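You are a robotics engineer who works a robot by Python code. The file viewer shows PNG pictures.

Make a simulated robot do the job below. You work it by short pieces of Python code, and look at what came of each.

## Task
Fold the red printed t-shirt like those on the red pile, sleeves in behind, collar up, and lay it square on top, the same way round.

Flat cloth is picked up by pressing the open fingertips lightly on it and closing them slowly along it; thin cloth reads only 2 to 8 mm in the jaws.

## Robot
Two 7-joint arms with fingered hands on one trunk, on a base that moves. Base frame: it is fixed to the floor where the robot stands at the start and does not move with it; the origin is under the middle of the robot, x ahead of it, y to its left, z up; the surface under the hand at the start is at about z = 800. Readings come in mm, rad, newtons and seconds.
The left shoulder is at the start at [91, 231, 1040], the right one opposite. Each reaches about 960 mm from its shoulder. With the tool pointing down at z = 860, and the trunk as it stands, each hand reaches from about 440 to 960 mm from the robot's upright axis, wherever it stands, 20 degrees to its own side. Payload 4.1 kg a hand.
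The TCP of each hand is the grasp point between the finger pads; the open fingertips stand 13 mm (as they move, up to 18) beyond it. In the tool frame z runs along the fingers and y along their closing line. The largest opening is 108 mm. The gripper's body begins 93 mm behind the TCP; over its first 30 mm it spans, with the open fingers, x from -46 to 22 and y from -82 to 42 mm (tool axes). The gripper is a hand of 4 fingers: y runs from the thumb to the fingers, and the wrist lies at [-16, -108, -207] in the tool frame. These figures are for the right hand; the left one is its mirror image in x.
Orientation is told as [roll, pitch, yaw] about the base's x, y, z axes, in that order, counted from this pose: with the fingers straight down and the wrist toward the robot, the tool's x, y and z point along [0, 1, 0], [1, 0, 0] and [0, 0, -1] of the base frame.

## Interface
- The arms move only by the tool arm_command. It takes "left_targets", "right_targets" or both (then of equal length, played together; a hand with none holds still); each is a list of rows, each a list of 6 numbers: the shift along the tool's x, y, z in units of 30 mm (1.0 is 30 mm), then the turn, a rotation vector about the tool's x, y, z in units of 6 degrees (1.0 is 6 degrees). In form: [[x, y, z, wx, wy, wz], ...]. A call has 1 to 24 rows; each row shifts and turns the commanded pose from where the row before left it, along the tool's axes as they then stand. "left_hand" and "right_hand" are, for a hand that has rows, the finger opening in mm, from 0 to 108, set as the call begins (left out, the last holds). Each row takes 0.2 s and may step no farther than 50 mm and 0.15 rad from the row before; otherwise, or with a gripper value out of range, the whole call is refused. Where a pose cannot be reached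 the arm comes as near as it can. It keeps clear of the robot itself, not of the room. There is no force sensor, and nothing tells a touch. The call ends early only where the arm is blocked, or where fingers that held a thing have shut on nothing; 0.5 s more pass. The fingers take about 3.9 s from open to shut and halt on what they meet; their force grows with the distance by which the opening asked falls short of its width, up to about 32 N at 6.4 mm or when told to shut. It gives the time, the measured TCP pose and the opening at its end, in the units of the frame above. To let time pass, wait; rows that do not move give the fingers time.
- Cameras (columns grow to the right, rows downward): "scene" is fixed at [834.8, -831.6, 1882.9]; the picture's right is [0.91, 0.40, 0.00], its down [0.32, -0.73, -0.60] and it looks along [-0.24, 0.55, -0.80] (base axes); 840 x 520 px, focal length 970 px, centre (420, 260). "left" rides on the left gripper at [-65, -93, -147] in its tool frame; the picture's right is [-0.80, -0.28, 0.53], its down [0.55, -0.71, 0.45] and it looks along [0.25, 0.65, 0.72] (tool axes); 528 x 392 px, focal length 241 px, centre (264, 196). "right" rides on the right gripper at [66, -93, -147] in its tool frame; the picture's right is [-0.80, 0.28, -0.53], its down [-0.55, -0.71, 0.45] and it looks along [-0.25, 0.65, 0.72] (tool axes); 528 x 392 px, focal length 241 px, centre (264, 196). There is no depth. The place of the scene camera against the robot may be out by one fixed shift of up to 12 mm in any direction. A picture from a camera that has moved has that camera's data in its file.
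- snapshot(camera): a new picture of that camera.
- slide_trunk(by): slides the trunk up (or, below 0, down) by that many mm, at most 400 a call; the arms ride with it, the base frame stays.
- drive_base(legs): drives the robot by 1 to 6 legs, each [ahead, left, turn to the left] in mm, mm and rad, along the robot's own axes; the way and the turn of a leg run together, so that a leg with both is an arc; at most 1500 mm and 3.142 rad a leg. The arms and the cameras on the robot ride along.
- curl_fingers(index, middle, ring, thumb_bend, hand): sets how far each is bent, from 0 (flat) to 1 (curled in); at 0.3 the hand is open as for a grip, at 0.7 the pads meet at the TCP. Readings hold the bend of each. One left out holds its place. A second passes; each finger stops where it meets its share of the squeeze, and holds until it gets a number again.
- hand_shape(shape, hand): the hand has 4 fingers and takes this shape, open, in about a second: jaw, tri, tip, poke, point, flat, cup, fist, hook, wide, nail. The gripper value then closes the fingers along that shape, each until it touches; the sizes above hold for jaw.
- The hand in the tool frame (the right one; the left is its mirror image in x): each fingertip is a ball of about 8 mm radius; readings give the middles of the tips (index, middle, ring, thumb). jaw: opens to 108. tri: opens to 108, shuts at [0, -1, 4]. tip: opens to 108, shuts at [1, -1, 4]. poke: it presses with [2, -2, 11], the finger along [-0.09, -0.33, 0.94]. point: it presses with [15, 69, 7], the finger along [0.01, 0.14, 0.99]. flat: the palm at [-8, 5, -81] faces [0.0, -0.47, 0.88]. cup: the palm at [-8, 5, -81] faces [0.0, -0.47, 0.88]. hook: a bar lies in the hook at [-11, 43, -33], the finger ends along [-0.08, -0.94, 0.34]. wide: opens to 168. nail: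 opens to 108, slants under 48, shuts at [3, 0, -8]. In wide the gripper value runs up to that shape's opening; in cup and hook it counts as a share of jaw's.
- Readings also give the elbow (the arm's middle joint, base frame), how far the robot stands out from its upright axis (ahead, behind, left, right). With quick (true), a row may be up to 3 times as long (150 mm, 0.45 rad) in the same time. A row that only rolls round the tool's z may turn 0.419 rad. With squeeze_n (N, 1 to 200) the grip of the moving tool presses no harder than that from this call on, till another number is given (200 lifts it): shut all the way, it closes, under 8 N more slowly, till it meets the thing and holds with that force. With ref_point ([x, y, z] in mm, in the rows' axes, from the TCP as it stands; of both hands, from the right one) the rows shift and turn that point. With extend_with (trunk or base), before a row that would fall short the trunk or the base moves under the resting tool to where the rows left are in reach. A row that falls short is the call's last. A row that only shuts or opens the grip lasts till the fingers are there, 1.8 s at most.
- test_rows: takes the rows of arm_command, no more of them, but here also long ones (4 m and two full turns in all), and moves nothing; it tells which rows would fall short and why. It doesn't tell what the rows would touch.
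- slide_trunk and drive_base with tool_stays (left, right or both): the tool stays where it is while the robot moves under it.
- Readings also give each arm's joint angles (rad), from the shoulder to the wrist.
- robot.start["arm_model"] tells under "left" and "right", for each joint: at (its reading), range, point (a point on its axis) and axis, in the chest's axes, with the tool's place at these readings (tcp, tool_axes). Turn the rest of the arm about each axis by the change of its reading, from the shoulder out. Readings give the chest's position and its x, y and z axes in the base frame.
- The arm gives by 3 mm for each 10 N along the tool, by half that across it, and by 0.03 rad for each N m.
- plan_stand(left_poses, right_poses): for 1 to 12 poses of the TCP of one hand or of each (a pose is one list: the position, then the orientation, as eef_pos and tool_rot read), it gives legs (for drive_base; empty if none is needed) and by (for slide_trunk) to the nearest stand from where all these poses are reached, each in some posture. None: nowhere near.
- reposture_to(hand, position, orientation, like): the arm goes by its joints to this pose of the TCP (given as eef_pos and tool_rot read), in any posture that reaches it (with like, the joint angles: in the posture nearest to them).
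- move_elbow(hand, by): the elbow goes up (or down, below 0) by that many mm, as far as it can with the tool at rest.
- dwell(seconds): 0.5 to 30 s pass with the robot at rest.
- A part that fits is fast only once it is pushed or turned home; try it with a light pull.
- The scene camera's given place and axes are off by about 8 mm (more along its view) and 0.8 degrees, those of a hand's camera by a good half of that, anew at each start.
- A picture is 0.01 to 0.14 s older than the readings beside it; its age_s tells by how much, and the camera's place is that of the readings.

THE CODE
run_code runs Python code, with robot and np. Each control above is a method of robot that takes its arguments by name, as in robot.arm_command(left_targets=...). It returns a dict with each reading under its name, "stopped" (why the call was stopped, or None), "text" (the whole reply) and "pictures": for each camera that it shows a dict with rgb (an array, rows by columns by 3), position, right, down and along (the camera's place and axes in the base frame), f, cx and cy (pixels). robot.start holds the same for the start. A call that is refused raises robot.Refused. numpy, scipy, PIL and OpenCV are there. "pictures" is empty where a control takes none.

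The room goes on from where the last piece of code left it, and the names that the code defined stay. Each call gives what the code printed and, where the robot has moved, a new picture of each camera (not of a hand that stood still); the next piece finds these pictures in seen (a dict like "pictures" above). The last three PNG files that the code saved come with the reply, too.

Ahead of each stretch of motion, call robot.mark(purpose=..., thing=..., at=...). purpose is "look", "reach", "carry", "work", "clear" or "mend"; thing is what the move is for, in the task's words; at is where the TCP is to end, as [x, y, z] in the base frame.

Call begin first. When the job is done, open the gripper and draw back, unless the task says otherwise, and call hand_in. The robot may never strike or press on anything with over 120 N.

Request:
begin()

```text
The code runs in /workdir/runs/start0.
clock: 0.0
left_eef_pos: [702.7, -10.5, 1097.5]
left_tool_rot: [0.002, 0.002, 0.002]
left_width: 107.6
left_shape: jaw
left_bend: [0.3, 0.3, 0.3, 0.3]
left_fingertips: [[-8.3, 60.9, 3.7], [10.1, 62.5, 4.6], [28.4, 61.7, 0.1], [7.2, -61.6, 2.7]]
left_joint angles: [1.805, 0.607, -1.049, 1.518, 1.236, -1.691, 1.237]
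left_elbow: [450.0, 287.0, 1164.0]
right_eef_pos: [432.6, -506.7, 1040.6]
right_tool_rot: [0.002, 0.002, 0.002]
right_width: 108.0
right_shape: jaw
right_bend: [0.3, 0.3, 0.3, 0.3]
right_fingertips: [[9.2, 60.8, 3.2], [-10.7, 62.4, 4.1], [-27.4, 62.1, -0.2], [-6.1, -61.2, 1.9]]
right_joint angles: [0.578, 2.489, -0.801, 1.906, -0.627, 0.724, 2.838]
right_elbow: [-11.0, -495.0, 1288.0]
trunk travel left (down, up): [-521.0, 419.0]
robot x, y, heading: [-1.1, -0.5, -0.003]
stands out: [780.0, 290.0, 360.0, 640.0]
chest position: [3.3, -1.8, 1013.9]
chest axes: [[1.0, 0.0001, -0.0032], [-0.0001, 1.0, 0.0018], [0.0032, -0.0018, 1.0]]
at 0 s; pictures: scene, right, left
```

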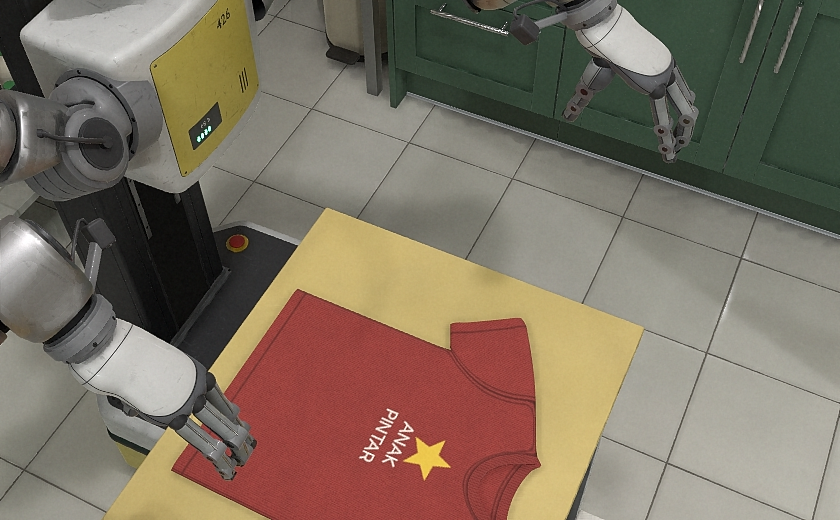

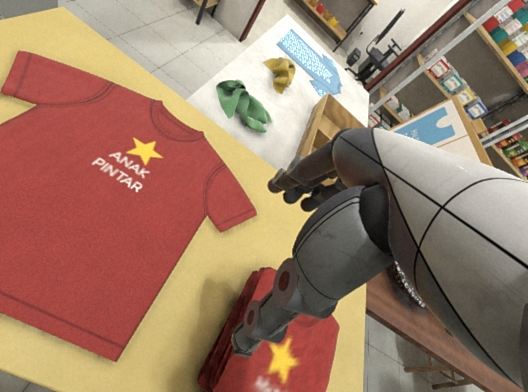

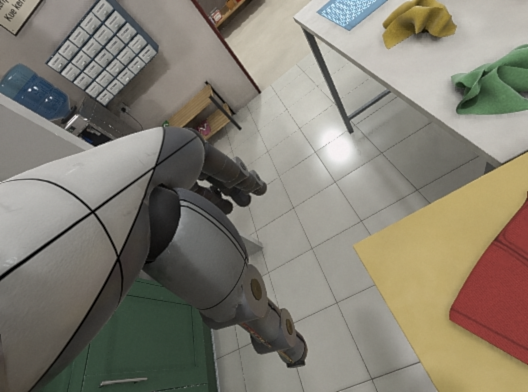

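```python
import numpy as np, cv2, os
from PIL import Image
S=robot.start
print(S.keys())
for k,p in S['pictures'].items():
    print(k,{a:(np.round(b,3) if a!='rgb' else b.shape) for a,b in p.items()})
print(S['arm_model'])
print(S['text'])
for k,p in S['pictures'].items():
    im=Image.fromarray(p['rgb']); im=im.resize((im.width*2,im.height*2),Image.LANCZOS); im.save(f'{k}0.png')
```

```text
dict_keys(['stopped', 'text', 'clock', 'left_eef_pos', 'left_tool_rot', 'left_width', 'left_shape', 'left_bend', 'left_fingertips', 'left_joint angles', 'left_elbow', 'right_eef_pos', 'right_tool_rot', 'right_width', 'right_shape', 'right_bend', 'right_fingertips', 'right_joint angles', 'right_elbow', 'trunk travel left (down, up)', 'robot x, y, heading', 'stands out', 'chest position', 'chest axes', 'pictures', 'arm_model'])
scene {'position': array([ 834.8, -831.6, 1882.9]), 'right': array([0.915, 0.404, 0.   ]), 'down': array([ 0.322, -0.729, -0.605]), 'along': array([-0.244,  0.553, -0.796]), 'f': np.float64(970.3), 'cx': np.float64(420.0), 'cy': np.float64(260.0), 'age_s': np.float64(0.013), 'rgb': (520, 840, 3)}
right {'position': array([ 340.9, -441.8, 1187.8]), 'right': array([ 0.284, -0.8  ,  0.529]), 'down': array([-0.706, -0.548, -0.449]), 'along': array([ 0.648, -0.246, -0.72 ]), 'f': np.float64(240.9), 'cx': np.float64(264.0), 'cy': np.float64(196.0), 'age_s': np.float64(0.04), 'rgb': (392, 528, 3)}
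left {'position': array([ 610.2,  -76.4, 1245.2]), 'right': array([-0.283, -0.797, -0.534]), 'down': array([-0.707,  0.549, -0.445]), 'along': array([ 0.648,  0.252, -0.719]), 'f': np.float64(240.9), 'cx': np.float64(264.0), 'cy': np.float64(196.0), 'age_s': np.float64(0.034), 'rgb': (392, 528, 3)}
{'left': {'at': [1.80537, 0.60737, -1.04859, 1.51826, 1.23587, -1.69175, 1.23744], 'range': [[-1.15192, 2.96706], [-0.40143, 2.56563], [-2.56563, 2.56563], [0.03491, 2.51327], [-2.86234, 2.86234], [-2.00713, 2.00713], [-3.00197, 3.00197]], 'point': [[66.8, 167.5, 0.2], [87.8, 233.2, 25.8], [194.2, 258.9, 60.7], [446.7, 289.0, 150.9], [495.4, 198.7, 191.2], [586.3, 9.8, 294.7], [619.6, 9.8, 251.0]], 'axis': [[0.0009, -0.9559, -0.2938], [-0.2355, -0.2858, 0.9289], [-0.926, -0.2241, -0.3037], [0.3512, -0.217, -0.9108], [-0.1867, 0.937, -0.2952], [-0.7511, -0.3298, -0.5719], [-0.6061, 0.001, 0.7954]], 'slides': [False, False, False, False, False, False, False], 'tcp': [695.6, -6.7, 88.4], 'tool_axes': [[-0.0016, 1.0, -0.0025], [1.0, 0.0016, 0.0053], [0.0053, -0.0025, -1.0]]}, 'right': {'at': [0.57683, 2.48866, -0.80041, 1.90538, -0.62675, 0.72484, 2.83808], 'range': [[-1.15192, 2.96706], [-0.40143, 2.56563], [-2.56563, 2.56563], [0.03491, 2.51327], [-2.86234, 2.86234], [-2.00713, 2.00713], [-3.00197, 3.00197]], 'point': [[66.7, -163.9, 0.8], [78.6, -236.4, 4.3], [42.0, -309.2, 85.3], [-14.8, -492.7, 274.9], [86.2, -536.9, 273.7], [316.5, -519.1, 237.9], [349.9, -519.1, 194.2]], 'axis': [[-0.001, -0.9548, 0.2972], [-0.8365, -0.1621, -0.5234], [-0.3182, -0.634, 0.7049], [0.2896, 0.643, 0.709], [0.9571, -0.1978, -0.2116], [0.237, 0.9547, 0.1797], [0.6061, -0.0008, -0.7954]], 'slides': [False, False, False, False, False, False, False], 'tcp': [425.8, -503.1, 31.5], 'tool_axes': [[-0.0008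, 1.0, -0.0015], [1.0, 0.0008, 0.0054], [0.0054, -0.0015, -1.0]]}}
clock: 0.0
left_eef_pos: [702.7, -10.5, 1097.5]
left_tool_rot: [0.002, 0.002, 0.002]
left_width: 107.6
left_shape: jaw
left_bend: [0.3, 0.3, 0.3, 0.3]
left_fingertips: [[-8.3, 60.9, 3.7], [10.1, 62.5, 4.6], [28.4, 61.7, 0.1], [7.2, -61.6, 2.7]]
left_joint angles: [1.805, 0.607, -1.049, 1.518, 1.236, -1.691, 1.237]
left_elbow: [450.0, 287.0, 1164.0]
right_eef_pos: [432.6, -506.7, 1040.6]
right_tool_rot: [0.002, 0.002, 0.002]
right_width: 108.0
right_shape: jaw
right_bend: [0.3, 0.3, 0.3, 0.3]
right_fingertips: [[9.2, 60.8, 3.2], [-10.7, 62.4, 4.1], [-27.4, 62.1, -0.2], [-6.1, -61.2, 1.9]]
right_joint angles: [0.578, 2.489, -0.801, 1.906, -0.627, 0.724, 2.838]
right_elbow: [-11.0, -495.0, 1288.0]
trunk travel left (down, up): [-521.0, 419.0]
robot x, y, heading: [-1.1, -0.5, -0.003]
stands out: [780.0, 290.0, 360.0, 640.0]
chest position: [3.3, -1.8, 1013.9]
chest axes: [[1.0, 0.0001, -0.0032], [-0.0001, 1.0, 0.0018], [0.0032, -0.0018, 1.0]]
at 0 s; pictures: scene0.png, right0.png, left0.png
```

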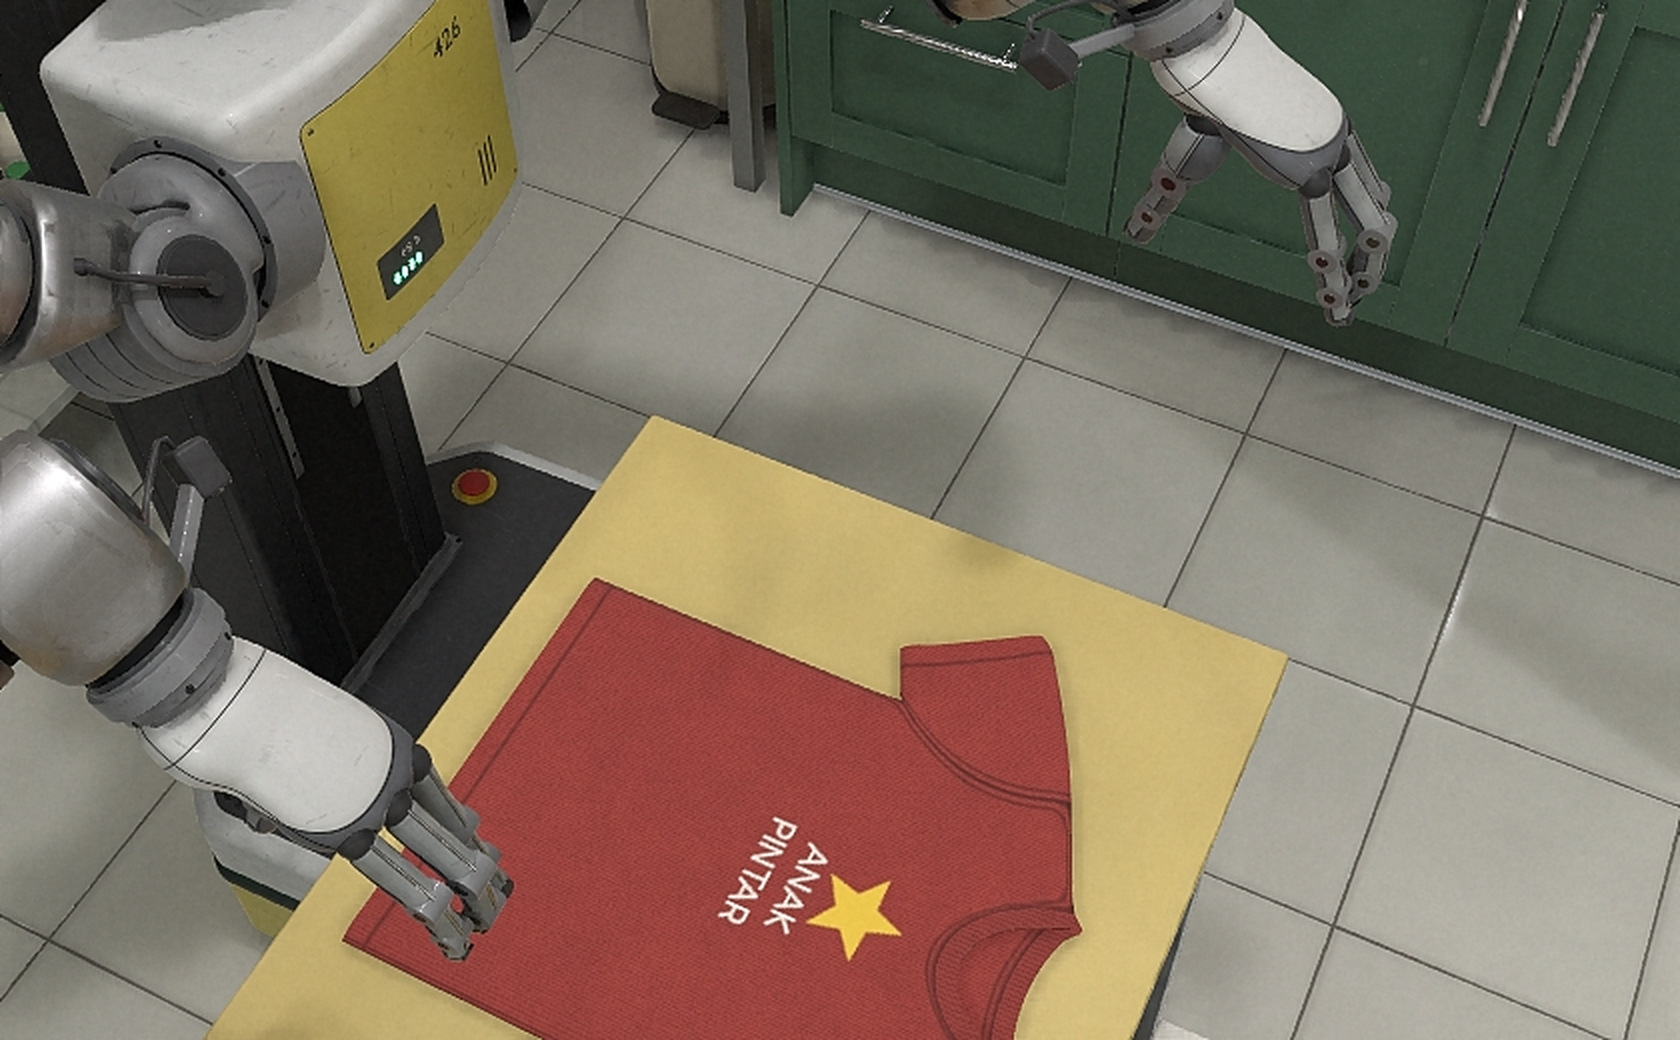

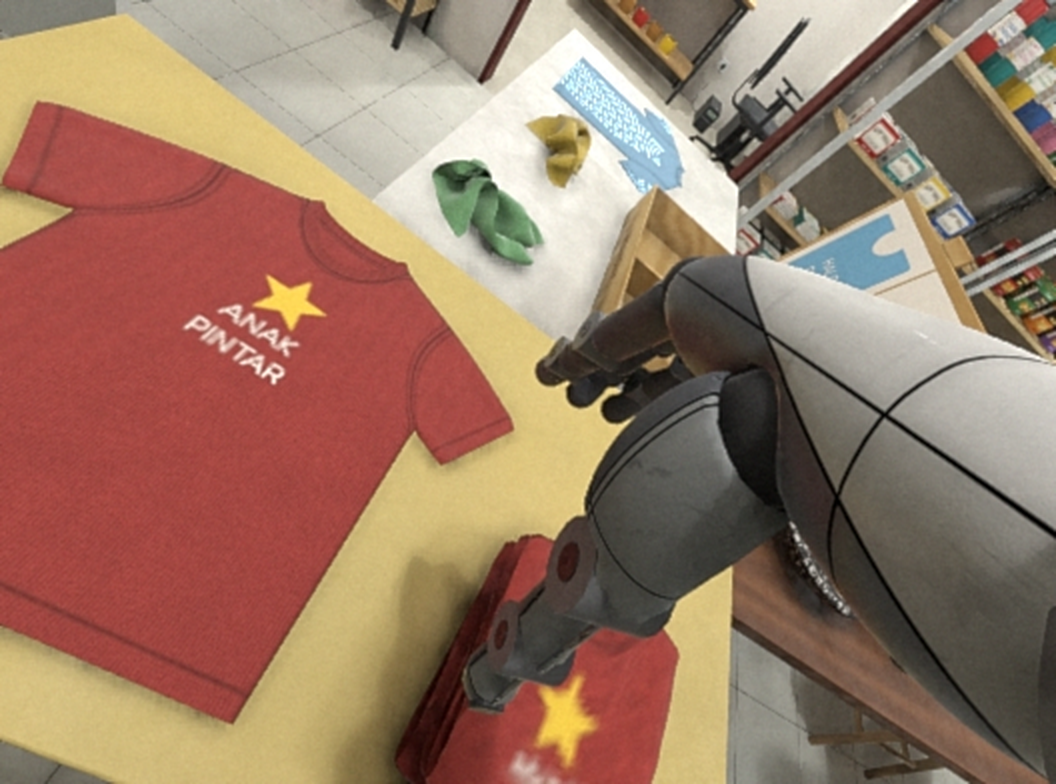

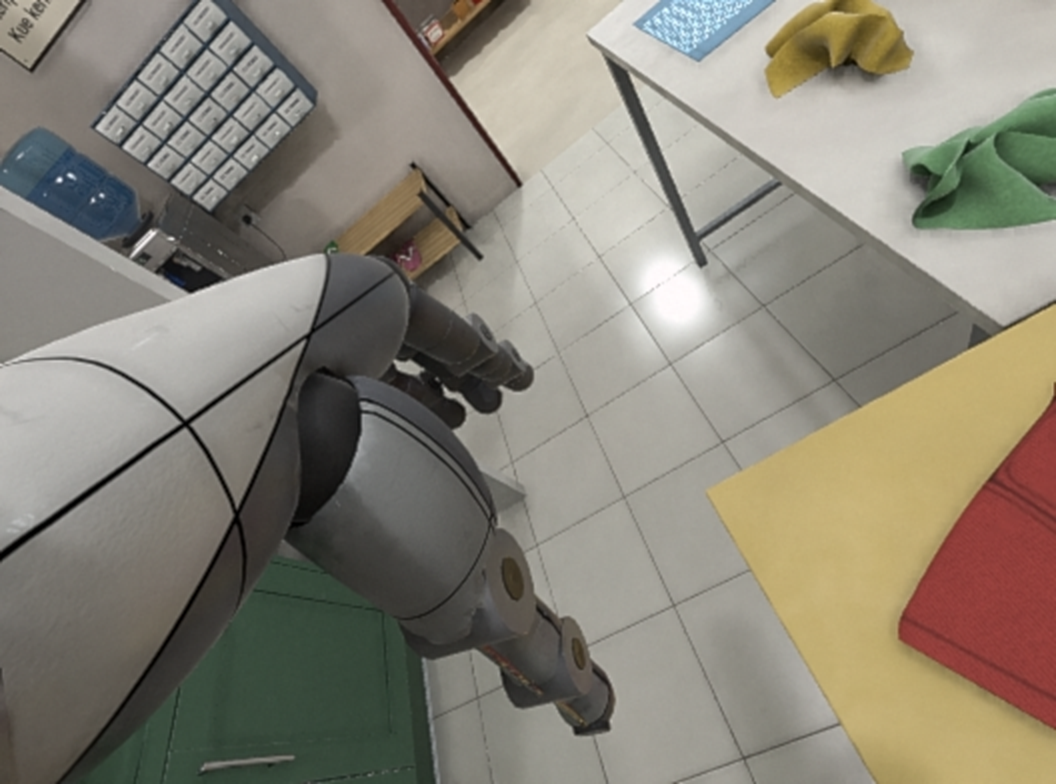

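```python
def ray(p,u,v):
    d=p['along']+p['right']*(u-p['cx'])/p['f']+p['down']*(v-p['cy'])/p['f']
    return np.array(p['position'],float),d/np.linalg.norm(d)
def onz(p,u,v,z=800):
    o,d=ray(p,u,v); return o+d*(z-o[2])/d[2]
def proj(p,X):
    X=np.asarray(X,float)-p['position']; a=X@p['along']
    return np.stack([p['cx']+p['f']*(X@p['right'])/a,p['cy']+p['f']*(X@p['down'])/a],-1)
def tri(obs):
    A=np.zeros((3,3));b=np.zeros(3)
    for p,u,v in obs:
        o,d=ray(p,u,v);M=np.eye(3)-np.outer(d,d);A+=M;b+=M@o
    X=np.linalg.solve(A,b)
    return X,[np.round(proj(p,X)-[u,v],1) for p,u,v in obs]
def ortho(p,z=800,xr=(150,950),yr=(-1150,100),s=1.0,grid=True,step=50):
    # up = +x ; left=+y
    xs=np.arange(xr[1],xr[0],-1/s);ys=np.arange(yr[1],yr[0],-1/s)
    Xg,Yg=np.meshgrid(xs,ys,indexing='ij')
    P=np.stack([Xg,Yg,np.full_like(Xg,z)],-1)
    uv=proj(p,P).astype(np.float32)
    a=(P-p['position'])@p['along']
    im=cv2.remap(np.ascontiguousarray(p['rgb']),uv[...,0],uv[...,1],cv2.INTER_CUBIC)
    im[a<1]=0
    if grid:
        ov=im.copy()
        for x in range(int(np.ceil(xr[0]/step))*step,xr[1]+1,step):
            r=int(round((xr[1]-x)*s));cv2.line(ov,(0,r),(im.shape[1],r),(0,255,255),1)
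        for y in range(int(np.ceil(yr[0]/step))*step,yr[1]+1,step):
            c=int(round((yr[1]-y)*s));cv2.line(ov,(c,0),(c,im.shape[0]),(0,255,255),1)
        im=cv2.addWeighted(ov,.3,im,.7,0)
        for x in range(int(np.ceil(xr[0]/step))*step,xr[1]+1,step):
            r=int(round((xr[1]-x)*s));cv2.putText(im,str(x),(2,r-2),0,.4,(0,255,255),1)
        for y in range(int(np.ceil(yr[0]/step))*step,yr[1]+1,step):
            c=int(round((yr[1]-y)*s));cv2.putText(im,str(y),(c+2,12),0,.38,(0,255,255),1)
    return im
def save(im,n): Image.fromarray(im).save(n)
P0=S['pictures']
save(ortho(P0['scene'],s=1.2),'o_s.png');save(ortho(P0['right'],s=1.2),'o_r.png')
for nm,a,b in [('starTop',(902,934),(326-0,0)),]:pass
pts={'hemR':((343,940),(234,722)),'slvL_a':((1043,637),(38,102)),'slvL_b':((901,647),(3,183)),'pitL':((901,700),(74,209)),'colL':((1081,931),(321,201)),'tabFL':((1288,654),(128,15)),'star':((854,913),(289,300))}
for k,(a,b) in pts.items():
    X,e=tri([(P0['scene'],a[0]/2-.25,a[1]/2-.25),(P0['right'],b[0]/2-.25,b[1]/2-.25)])
    print(k,X.round(),e,onz(P0['scene'],a[0]/2,a[1]/2).round(),onz(P0['right'],b[0]/2,b[1]/2).round())
print(tri([(P0['scene'],644,327),(P0['right'],64,7.5),(P0['left'],353.5,246)]))
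print(tri([(P0['scene'],1043/2,637/2),(P0['right'],19,51),(P0['left'],449.5,318)]))
```

```text
hemR [ 340. -481.  765.] [array([-2. ,  0.6]), array([-0.4, -2. ])] [ 357. -491.  800.] [ 338. -480.  800.]
slvL_a [660. -88. 782.] [array([ 1.1, -8.7]), array([8. , 6.9])] [ 667. -115.  800.] [649. -90. 800.]
slvL_b [ 576. -138.  784.] [array([ 1.4, -7.6]), array([8.1, 6.1])] [ 583. -160.  800.] [ 568. -138.  800.]
pitL [ 592. -174.  779.] [array([ 1.9, -7.5]), array([6.5, 5.5])] [ 599. -199.  800.] [ 581. -177.  800.]
colL [ 760. -286.  782.] [array([ 3.2, -7.5]), array([3.1, 4.2])] [ 762. -306.  800.] [ 747. -283.  800.]
tabFL [818. -35. 784.] [array([ 1. , -9.1]), array([6. , 6.6])] [821. -62. 800.] [804. -36. 800.]
star [ 628. -333.  782.] [array([ 3.2, -5.5]), array([2.8, 3.5])] [ 632. -350.  800.] [ 618. -331.  800.]
(array([807.09808141, -41.29408809, 785.75737797]), [array([-7.8, -9.2]), array([4.6, 8.8]), array([-5.9, -6.4])])
(array([ 648.82911821, -100.75860883,  794.76186101]), [array([ -9.4, -10.2]), array([7.8, 7.4]), array([-10.3,  -9.7])])
at 0 s; pictures: o_s.png, o_r.png
```

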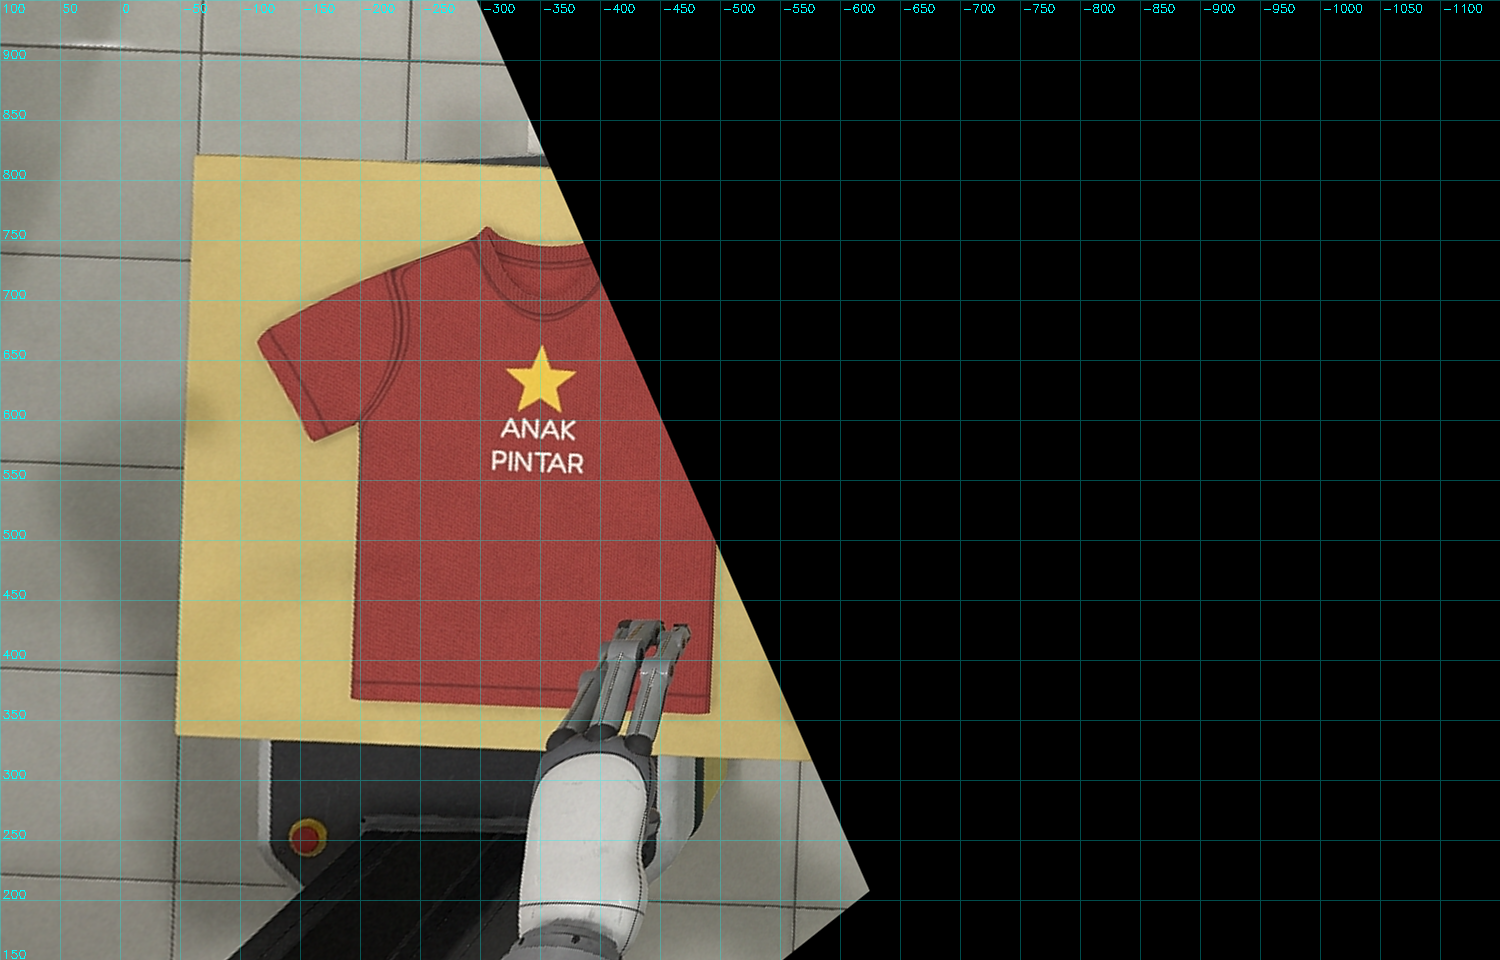

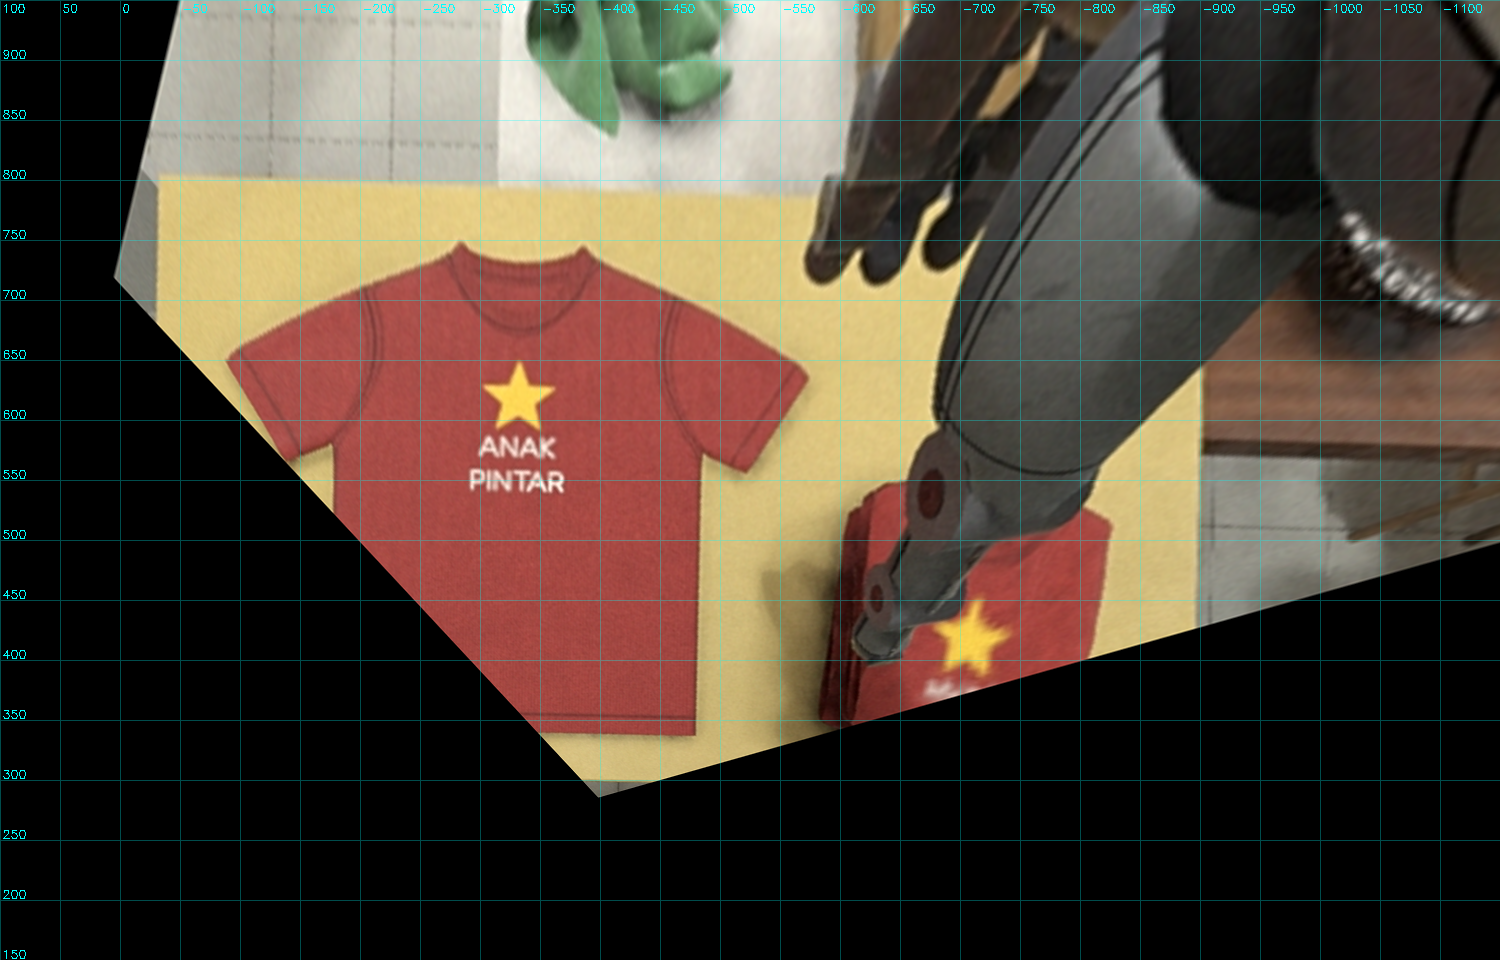

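```python
def crop(p,box,k=4,n='c.png'):
    im=Image.fromarray(p['rgb']).crop(box); im=im.resize((im.width*k,im.height*k),Image.BICUBIC); im.save(n)
crop(P0['scene'],(0,0,300,300),3,'c1.png')
crop(P0['right'],(170,230,400,392),5,'c2.png')
save(ortho(P0['scene'],z=0,xr=(-1200,1000),yr=(-800,1600),s=.45,step=200),'c3.png')
for z in (0,400,800,1000): print(z,onz(P0['scene'],5,80,z).round(),onz(P0['scene'],20,205,z).round())
print(robot.plan_stand(left_poses=[[360,-200,812,0,0,0],[750,-200,812,0,0,0],[450,-200,1250,0,0,0]],right_poses=[[360,-460,812,0,0,0],[750,-460,812,0,0,0],[450,-460,1250,0,0,0]])['text'])
print([a for a in dir(robot) if not a.startswith('_')])
```

```text
0 [-1078.   587.     0.] [-745.  226.    0.]
400 [-671.  286.  400.] [-409.    1.  400.]
800 [-265.  -16.  800.] [ -74. -223.  800.]
1000 [ -62. -166. 1000.] [  94. -336. 1000.]
legs: [[0.0, -75.0, 0.0]]
by: 0.0
['Refused', 'start']
at 0 s; pictures: scene, c1.png, c2.png, c3.png
```

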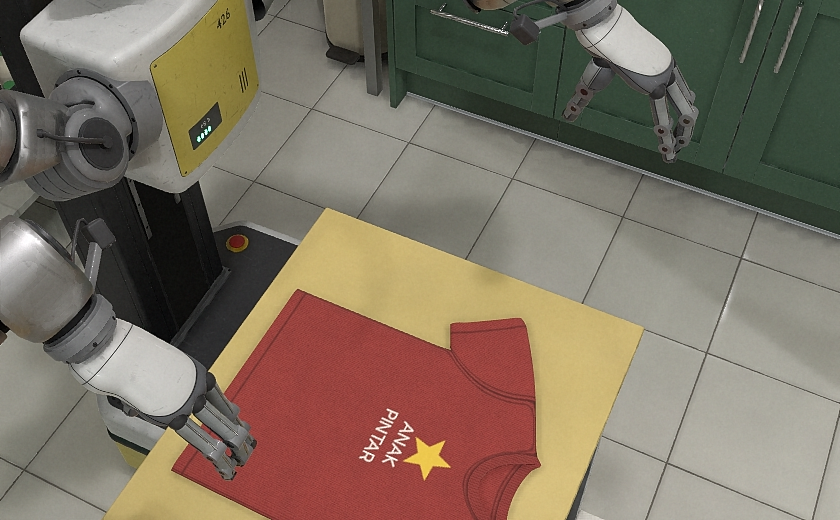

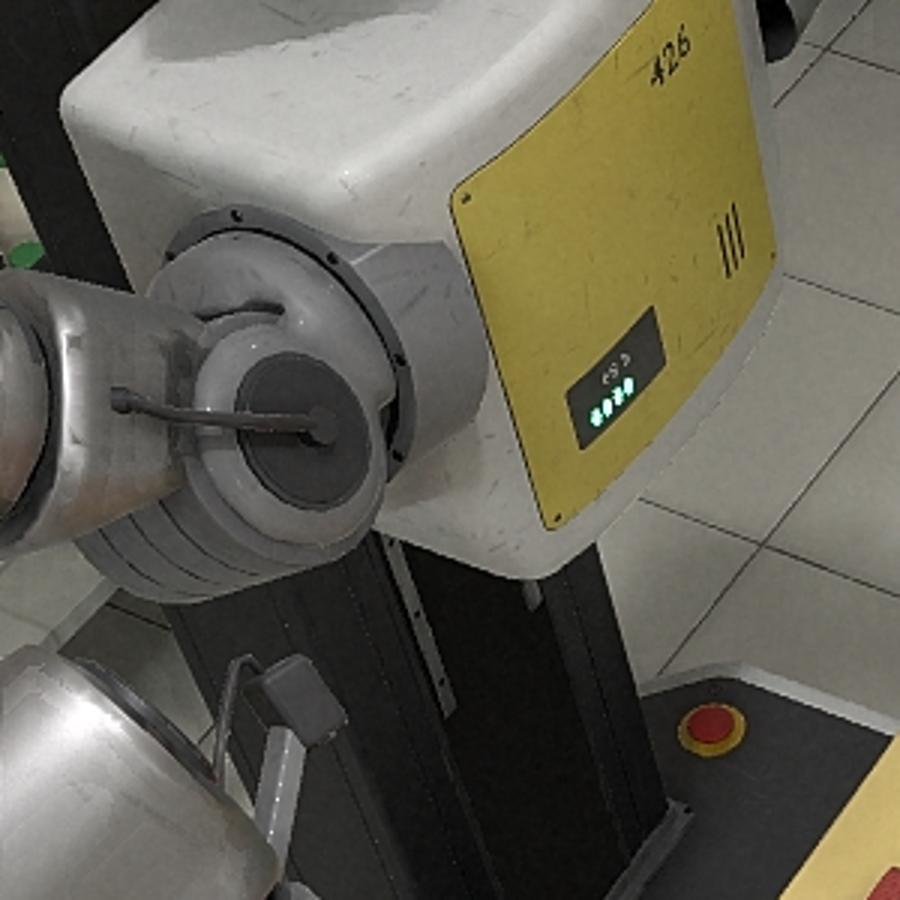

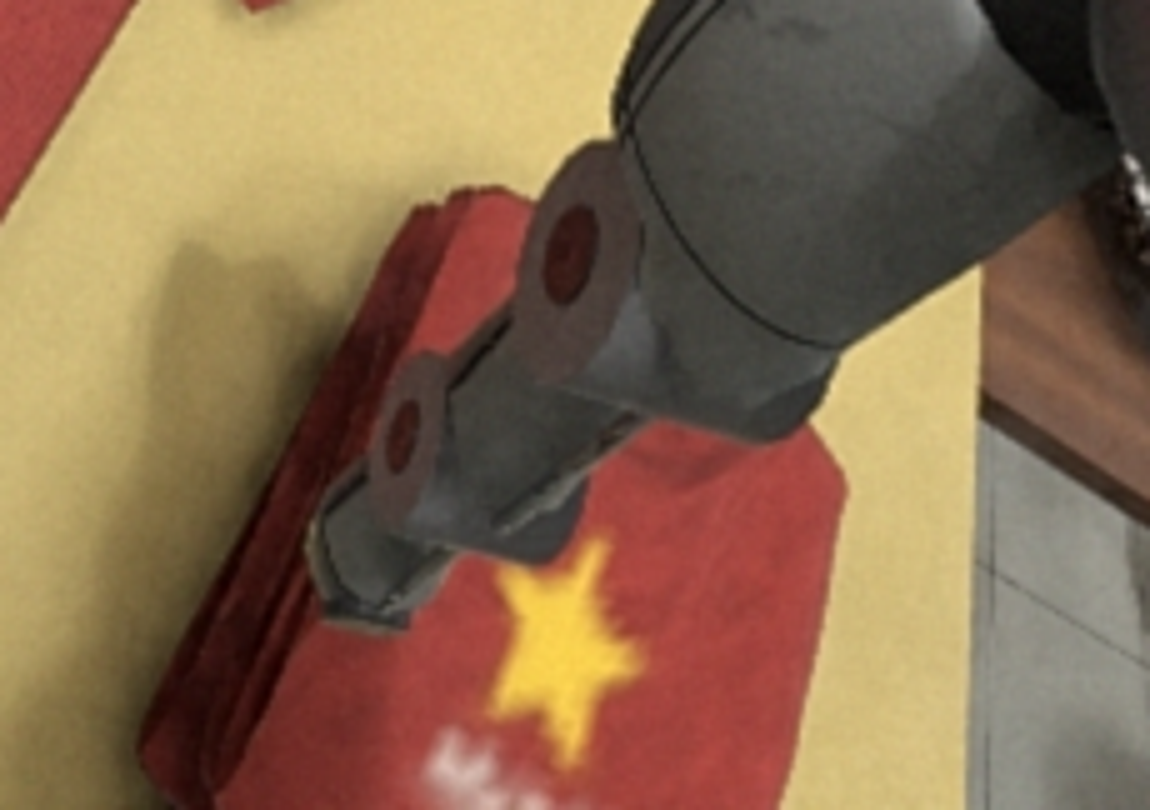

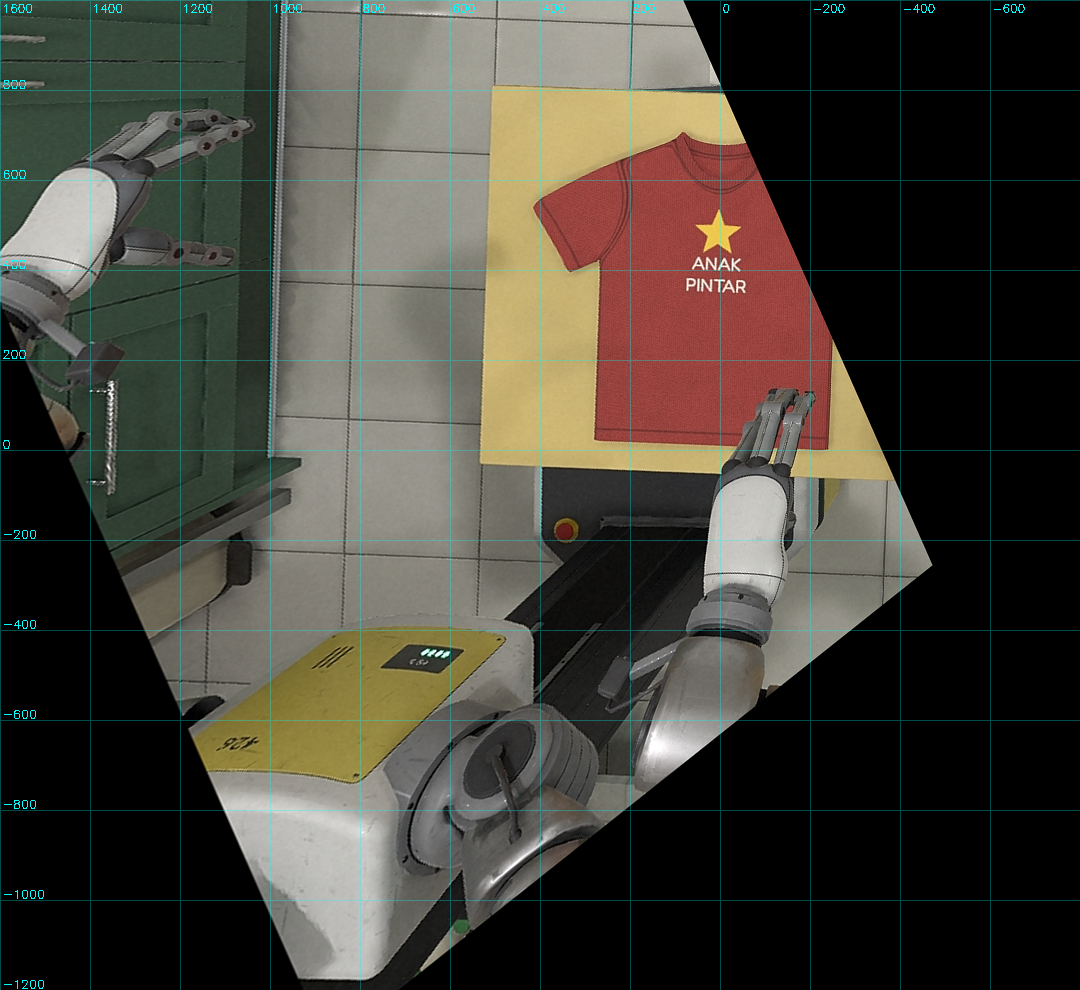

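```python
from scipy.spatial.transform import Rotation as Rot, Slerp
from scipy.optimize import least_squares
R0=np.array([[0,1,0],[1,0,0],[0,0,-1.]]).T
def RPY(r,p,y): return Rot.from_euler('xyz',[r,p,y]).as_matrix()@R0
def toRPY(R): return Rot.from_matrix(R@R0.T).as_euler('xyz')
AM=S['arm_model']
def fk(h,q):
    m=AM[h];R=np.eye(3);t=np.zeros(3);pts=[]
    for i in range(7):
        a=np.array(m['axis'][i]);a/=np.linalg.norm(a);p=np.array(m['point'][i])
        pts.append(R@p+t)
        Ri=Rot.from_rotvec(a*(q[i]-m['at'][i])).as_matrix()
        t=R@(p-Ri@p)+t;R=R@Ri
    return R@np.array(m['tcp'])+t,R@np.array(m['tool_axes']).T,np.array(pts)
def ik(h,pos,R,chest,q0=None,w=0.5):
    m=AM[h];lo,hi=np.array(m['range']).T
    q0=np.array(m['at'] if q0 is None else q0)
    def f(q):
        p,Rr,_=fk(h,q)
        return np.r_[p+chest-pos,200*Rot.from_matrix(Rr@R.T).as_rotvec(),w*(q-q0)]
    r=least_squares(f,np.clip(q0,lo+.06,hi-.06),bounds=(lo+.05,hi-.05),max_nfev=60)
    return r.x,np.linalg.norm(r.fun[:6]),fk(h,r.x)[2][3]+chest
d=np.radians
poses={'left':[((365,-195,812),0),((350,-155,1240),0),((750,-155,815),0),((460,-70,812),-90),((460,-200,950),-90),((460,-330,820),-90),((735,-430,812),-90),((735,-340,820),-90),((385,-215,812),0),((740,-215,830),0)],
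 'right':[((355,-465,812),0),((350,-425,1240),0),((750,-425,815),0),((735,-150,812),90),((735,-240,820),90),((460,-510,812),90),((460,-380,950),90),((460,-250,820),90),((385,-365,812),0),((740,-365,830),0)]}
for bx,cz in [(-60,1014),(-120,1014),(-60,1160),(-120,1160),(0,1200)]:
    print('stand',bx,cz)
    for h in poses:
        q=np.array(AM['left']['at']);out=[]
        for p,y in poses[h]:
            q,e,el=ik(h,np.array(p,float),RPY(0,0,d(y)),np.array([bx+4,-300,cz]),q)
            out.append(round(e))
        print(h,out)
```

```text
stand -60 1014
left [71, 0, 0, 0, 0, 0, 23, 6, 47, 0]
right [91, 0, 0, 27, 9, 0, 0, 0, 46, 0]
stand -120 1014
left [28, 0, 0, 0, 0, 0, 61, 45, 257, 32]
right [46, 0, 0, 64, 47, 0, 0, 0, 2, 0]
stand -60 1160
left [0, 182, 0, 0, 0, 0, 35, 17, 0, 0]
right [0, 183, 0, 39, 19, 0, 0, 0, 0, 0]
stand -120 1160
left [0, 0, 0, 0, 0, 0, 73, 55, 0, 0]
right [0, 0, 0, 77, 58, 0, 0, 0, 0, 0]
stand 0 1200
left [0, 193, 0, 0, 0, 0, 5, 8, 297, 0]
right [10, 193, 0, 9, 6, 0, 0, 0, 8, 27]
at 0 s; pictures: none, as the robot has not moved
```

```python
def q_stand(h,p,rpy,bx,by,dz=0):
    r=robot.plan_stand(**{h+'_poses':[[p[0]-bx,p[1]-by,p[2]-dz,*map(float,d(rpy))]]})
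    return r.get('legs'),r.get('by')
import time
t=time.time()
tests=[('right',(355,-465,812),(0,0,0)),('right',(350,-425,1240),(0,0,0)),('right',(700,-450,812),(0,0,0)),('right',(730,-410,1200),(0,0,0)),('right',(700,-150,812),(0,0,90)),('right',(700,-240,820),(0,0,90)),('right',(440,-510,812),(0,0,90)),('right',(440,-250,820),(0,0,90)),('right',(365,-365,812),(0,0,0))]
for bx,dz in [(-40,0),(-90,0),(-60,100)]:
    print(bx,dz)
    for h,p,r in tests: print('  ',p,r,q_stand(h,p,r,bx,-300,dz))
print(time.time()-t)
```

```text
-40 0
   (355, -465, 812) (0, 0, 0) ([], -100.0)
   (350, -425, 1240) (0, 0, 0) ([], 0.0)
   (700, -450, 812) (0, 0, 0) ([], 0.0)
   (730, -410, 1200) (0, 0, 0) ([[0.0, 0.0, 0.262]], 200.0)
   (700, -150, 812) (0, 0, 90) ([[150.0, 225.0, 0.0]], 0.0)
   (700, -240, 820) (0, 0, 90) ([[0.0, 0.0, 0.524]], 0.0)
   (440, -510, 812) (0, 0, 90) ([], 0.0)
   (440, -250, 820) (0, 0, 90) ([], 0.0)
   (365, -365, 812) (0, 0, 0) ([], 0.0)
-90 0
   (355, -465, 812) (0, 0, 0) ([], 0.0)
   (350, -425, 1240) (0, 0, 0) ([], 0.0)
   (700, -450, 812) (0, 0, 0) ([[0.0, 0.0, 0.262]], 0.0)
   (730, -410, 1200) (0, 0, 0) ([[0.0, 0.0, 0.262]], 300.0)
   (700, -150, 812) (0, 0, 90) ([[150.0, 225.0, 0.0]], 0.0)
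   (700, -240, 820) (0, 0, 90) ([[150.0, 225.0, 0.0]], 0.0)
   (440, -510, 812) (0, 0, 90) ([], 0.0)
   (440, -250, 820) (0, 0, 90) ([], 0.0)
   (365, -365, 812) (0, 0, 0) ([], 0.0)
-60 100
   (355, -465, 812) (0, 0, 0) ([], 100.0)
   (350, -425, 1240) (0, 0, 0) ([], 0.0)
   (700, -450, 812) (0, 0, 0) ([], 0.0)
   (730, -410, 1200) (0, 0, 0) ([[0.0, 0.0, 0.262]], 100.0)
   (700, -150, 812) (0, 0, 90) ([[150.0, 225.0, 0.0]], 0.0)
   (700, -240, 820) (0, 0, 90) ([[150.0, 225.0, 0.0]], 0.0)
   (440, -510, 812) (0, 0, 90) ([], 0.0)
   (440, -250, 820) (0, 0, 90) ([], 0.0)
   (365, -365, 812) (0, 0, 0) ([], 0.0)
3.814500093460083
at 0 s; pictures: scene
```

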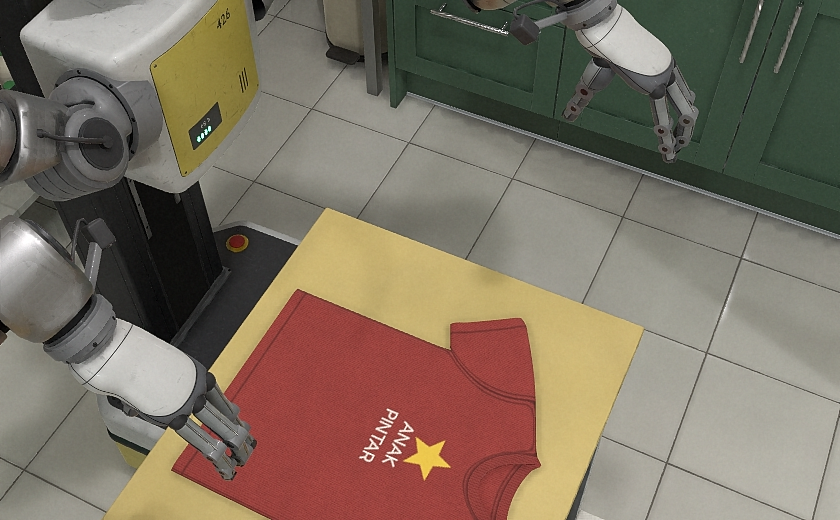

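```python
print(fk('right',AM['left']['at'])[:2],fk('left',AM['left']['at'])[:2])
# fast FK/IK
def _K(a): return np.array([[0,-a[2],a[1]],[a[2],0,-a[0]],[-a[1],a[0],0]])
PRE={h:[(np.array(a)/np.linalg.norm(a),np.array(p)) for a,p in zip(AM[h]['axis'],AM[h]['point'])] for h in AM}
PK={h:[(_K(a),_K(a)@_K(a)) for a,p in PRE[h]] for h in AM}
LO,HI=np.array(AM['left']['range']).T
def fkJ(h,q):
    m=AM[h];R=np.eye(3);t=np.zeros(3);P=[];A=[]
    for i in range(7):
        a,p=PRE[h][i];K,K2=PK[h][i];th=q[i]-m['at'][i]
        P.append(R@p+t);A.append(R@a)
        Ri=np.eye(3)+np.sin(th)*K+(1-np.cos(th))*K2
        t=R@(p-Ri@p)+t;R=R@Ri
    x=R@np.array(m['tcp'])+t;P=np.array(P);A=np.array(A)
    return x,R@np.array(m['tool_axes']).T,P,np.vstack([np.cross(A,x-P).T,200*A.T])
def ik2(h,pos,R,chest,q0,it=60,mar=.05,cen=0.):
    q=np.clip(np.array(q0,float),LO+mar,HI-mar)
    for k in range(it):
        x,Rr,P,J=fkJ(h,q)
        e=np.r_[pos-chest-x,200*Rot.from_matrix(R@Rr.T).as_rotvec()]
        if np.linalg.norm(e)<.3 and (cen==0 or k>12):break
        free=np.ones(7)
        for _ in range(3):
            Jf=J*free;Ji=Jf.T@np.linalg.inv(Jf@Jf.T+60*np.eye(6));dq=Ji@e
            if cen and k<it-10:
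                g=-((q-(LO+HI)/2)/((HI-LO)/2))**5;dq+=cen*(np.eye(7)-Ji@Jf)@(g*free)
            bad=((q+dq<LO+mar)&(dq<0)&(q<=LO+mar+1e-6))|((q+dq>HI-mar)&(dq>0)&(q>=HI-mar-1e-6))
            if not bad.any():break
            free[bad]=0
        dq*=min(1,.3/max(1e-9,abs(dq).max()));q=np.clip(q+dq,LO+mar,HI-mar)
    return q,np.linalg.norm(e),P[3]+chest
rng=np.random.default_rng(0)
def sols(h,p,rpy,chest,n=14):
    out=[]
    for i in range(n):
        q,e,el=ik2(h,np.array(p,float),RPY(*d(rpy)),np.array(chest,float),rng.uniform(LO,HI) if i else AM['left']['at'],cen=.5)
        if e<1.5: out.append((round(min((q-LO).min(),(HI-q).min()),2),q.round(2).tolist(),el.round().tolist()))
    out.sort(reverse=True);res=[]
    for o in out:
        if all(np.abs(np.array(o[1])-r[1]).max()>1.2 for r in res):res.append(o)
    return res
for p,r in [((355,-465,812),(0,0,0)),((350,-425,1240),(0,0,0)),((730,-425,815),(0,0,0)),((700,-430,812),(0,0,90)),((440,-70,812),(0,0,90)),((440,-330,812),(0,0,90)),((365,-365,812),(0,0,0))]:
    print(p,r)
    for ch in ([-66,-300,1014],[-66,-300,1130]):
        for s_ in sols('right',p,r,ch)[:3]:print('    ',ch[2],s_)
```

```text
(array([695.54037729,  10.57775687,  88.31962165]), array([[ 1.52883317e-03,  9.99999304e-01,  5.36809322e-03],
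       [ 9.99999919e-01, -1.53239218e-03, -8.57880119e-04],
       [-8.45352346e-04,  5.37059911e-03, -1.00000093e+00]])) (array([695.6,  -6.7,  88.4]), array([[-0.0016,  1.    ,  0.0053],
       [ 1.    ,  0.0016, -0.0025],
       [-0.0025,  0.0053, -1.    ]]))
(355, -465, 812) (0, 0, 0)
     1130 (np.float64(0.05), [1.69, 0.91, -1.98, 2.46, -2.51, 1.29, -0.97], [350.0, -713.0, 1237.0])
     1130 (np.float64(0.05), [0.01, -0.35, -0.29, 2.46, -0.48, -1.86, -0.1], [34.0, -398.0, 775.0])
(350, -425, 1240) (0, 0, 0)
     1014 (np.float64(0.3), [2.41, 1.26, -1.22, 2.11, 2.01, -1.7, 1.44], [169.0, -752.0, 1321.0])
     1130 (np.float64(0.46), [2.4, 1.3, -1.53, 2.05, -1.29, 1.47, -1.89], [172.0, -765.0, 1424.0])
     1130 (np.float64(0.08), [2.22, 1.31, -1.19, 2.44, 1.88, -1.57, 1.65], [193.0, -778.0, 1397.0])
(730, -425, 815) (0, 0, 0)
     1014 (np.float64(0.85), [1.62, 0.78, -1.71, 1.52, 1.11, -0.94, 1.33], [376.0, -669.0, 1096.0])
     1014 (np.float64(0.38), [0.99, 0.1, -0.16, 1.32, 0.1, -1.63, 0.41], [350.0, -510.0, 832.0])
     1014 (np.float64(0.05), [1.99, -0.35, 2.39, 1.52, 1.98, 0.83, 2.13], [320.0, -291.0, 1085.0])
     1130 (np.float64(0.93), [1.19, 0.65, -1.29, 1.4, 0.76, -1.08, 1.19], [368.0, -669.0, 1051.0])
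     1130 (np.float64(0.76), [1.56, 0.64, -1.81, 1.04, -1.76, 0.7, -2.19], [393.0, -631.0, 1170.0])
(700, -430, 812) (0, 0, 90)
     1014 (np.float64(0.71), [1.44, 0.66, -1.15, 0.95, 2.06, -1.3, -1.06], [390.0, -644.0, 1033.0])
     1014 (np.float64(0.58), [1.55, 0.63, -1.85, 0.62, -0.37, 1.25, 1.57], [394.0, -629.0, 1048.0])
     1014 (np.float64(0.28), [1.73, -0.02, 2.21, 0.97, 1.89, 1.73, 0.97], [392.0, -427.0, 1050.0])
     1130 (np.float64(0.79), [1.3, 0.55, -1.14, 0.84, 1.99, -1.22, -1.19], [390.0, -624.0, 1083.0])
     1130 (np.float64(0.38), [1.32, 0.5, -1.6, 0.41, -0.6, 1.25, 1.49], [392.0, -603.0, 1071.0])
     1130 (np.float64(0.37), [1.51, -0.03, 2.13, 0.83, 2.03, 1.62, 0.96], [392.0, -448.0, 1086.0])
(440, -70, 812) (0, 0, 90)
     1014 (np.float64(0.71), [1.46, 0.31, -1.23, 1.75, 1.38, -0.99, 0.16], [404.0, -517.0, 997.0])
     1014 (np.float64(0.28), [2.24, 0.21, -2.29, 1.72, 0.96, 0.26, 1.19], [326.0, -404.0, 1242.0])
     1130 (np.float64(0.67), [1.37, 0.27, -1.44, 1.68, 1.26, -0.79, 0.16], [397.0, -513.0, 1067.0])
     1130 (np.float64(0.53), [1.76, 0.22, -2.03, 1.36, -0.53, 0.29, 2.29], [397.0, -457.0, 1194.0])
     1130 (np.float64(0.32), [1.08, 0.11, -0.93, 1.27, -1.92, 1.16, 2.68], [356.0, -490.0, 962.0])
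(440, -330, 812) (0, 0, 90)
     1014 (np.float64(0.64), [1.76, 0.97, -1.93, 1.86, -0.75, 0.52, 2.22], [336.0, -720.0, 1152.0])
     1014 (np.float64(0.32), [1.19, 0.92, -1.04, 2.2, 1.58, -1.05, -0.1], [331.0, -757.0, 986.0])
     1014 (np.float64(0.11), [2.32, 0.57, -2.46, 1.86, -2.52, -0.46, -1.85], [307.0, -537.0, 1302.0])
     1130 (np.float64(0.5), [0.85, 0.71, -0.86, 1.71, -1.66, 1.17, 2.5], [302.0, -727.0, 965.0])
     1130 (np.float64(0.39), [0.86, 0.76, -0.96, 2.12, 1.31, -1.14, -0.22], [298.0, -740.0, 974.0])
     1130 (np.float64(0.14), [2.05, 0.51, -2.43, 1.78, -2.4, -0.33, -2.11], [367.0, -538.0, 1325.0])
(365, -365, 812) (0, 0, 0)
     1014 (np.float64(0.15), [1.72, 0.83, -1.49, 2.36, -2.06, 1.52, -1.18], [364.0, -672.0, 1141.0])
     1130 (np.float64(0.2), [1.53, 0.69, -1.67, 2.31, -2.38, 1.51, -1.07], [388.0, -649.0, 1169.0])
     1130 (np.float64(0.13), [0.05, -0.24, -0.64, 2.32, -0.55, -1.88, 0.3], [44.0, -429.0, 765.0])
at 0 s; pictures: none, as the robot has not moved
```

```python
qA=np.array([1.5,.9,-1.5,2.,1.0,-1.3,1.2])
L=[((360,-465,812),(0,0,0)),((345,-425,1000),(0,0,0)),((335,-425,1240),(0,0,0)),((560,-425,1050),(0,0,0)),((730,-425,815),(0,0,0)),((440,-70,812),(0,0,90)),((440,-330,812),(0,0,90)),((690,-430,812),(0,0,90)),((690,-430,812),(0,0,70)),((690,-340,840),(0,0,90)),((365,-375,812),(0,0,0))]
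for bx in (-80,-110,-140,-170):
  for cz in (1014,1100,1180):
    out=[]
    for p,r in L:
        q,e,el=ik2('right',np.array(p,float),RPY(*d(r)),np.array([bx+4,-300,cz]),qA,cen=.5,it=80)
        out.append(f"{min((q-LO).min(),(HI-q).min()):.2f}" if e<1.5 else f"X{e:3.0f}")
    print(bx,cz,' '.join(out))
```

```text
-80 1014 X 73 X 45 0.30 0.51 0.88 0.74 0.35 0.65 0.92 0.67 X 49
-80 1100 X  2 X 69 0.14 0.41 0.95 0.70 0.39 0.73 1.03 0.76 X 23
-80 1180 0.05 X 78 X 19 0.37 0.99 0.64 0.47 0.67 1.03 0.70 0.09
-110 1014 X 50 X 29 0.33 0.61 0.91 0.72 0.46 0.53 0.86 0.35 X 28
-110 1100 0.05 X 51 0.20 0.51 1.00 0.68 0.49 X  2 0.95 X  4 0.05
-110 1180 0.07 X 57 X  5 0.47 0.92 0.62 0.57 X 19 0.78 X 15 0.15
-140 1014 X 26 X 12 0.35 0.65 0.95 0.69 0.57 X 22 0.69 X 29 X  5
-140 1100 0.05 X 32 0.26 0.62 0.92 0.65 0.60 X 29 0.56 X 31 0.09
-140 1180 0.14 X 35 0.08 0.58 0.82 0.59 0.69 X 44 X 13 X 42 0.22
-170 1014 0.05 0.06 0.37 0.66 0.81 0.65 0.69 X 49 X 20 X 57 0.09
-170 1100 0.09 X 11 0.33 0.72 0.71 0.61 0.72 X 59 X 27 X 62 0.17
-170 1180 0.22 X 12 0.15 0.70 0.38 0.54 0.81 X 75 X 42 X 75 0.30
at 0 s; pictures: none, as the robot has not moved
```

```python
PICS=[('s0',P0)]
robot.mark(purpose="reach",thing="red printed t-shirt",at=[263,-817,1041])
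r=robot.drive_base(legs=[[-170,-310,0]])
print(r['text'])
```

```text
clock: 2.9
left_eef_pos: [533.3, -316.9, 1097.3]
left_tool_rot: [0.002, 0.002, 0.002]
left_width: 107.6
left_shape: jaw
left_bend: [0.3, 0.3, 0.3, 0.3]
left_fingertips: [[-8.3, 60.9, 3.7], [10.1, 62.5, 4.6], [28.4, 61.7, 0.1], [7.2, -61.6, 2.7]]
left_joint angles: [1.806, 0.607, -1.049, 1.515, 1.236, -1.693, 1.236]
left_elbow: [280.0, -20.0, 1164.0]
right_eef_pos: [263.3, -813.2, 1040.5]
right_tool_rot: [0.002, 0.002, 0.002]
right_width: 108.0
right_shape: jaw
right_bend: [0.3, 0.3, 0.3, 0.3]
right_fingertips: [[9.2, 60.8, 3.2], [-10.7, 62.4, 4.1], [-27.4, 62.1, -0.2], [-6.1, -61.2, 1.9]]
right_joint angles: [0.576, 2.489, -0.799, 1.904, -0.627, 0.726, 2.838]
right_elbow: [-180.0, -802.0, 1288.0]
trunk travel left (down, up): [-521.0, 419.0]
robot x, y, heading: [-168.3, -306.5, -0.001]
stands out: [780.0, 290.0, 360.0, 640.0]
chest position: [-166.4, -308.7, 1013.9]
chest axes: [[1.0, 0.0005, -0.0034], [-0.0005, 1.0, 0.0014], [0.0034, -0.0014, 1.0]]
at 3 s; pictures: scene, right, left
```

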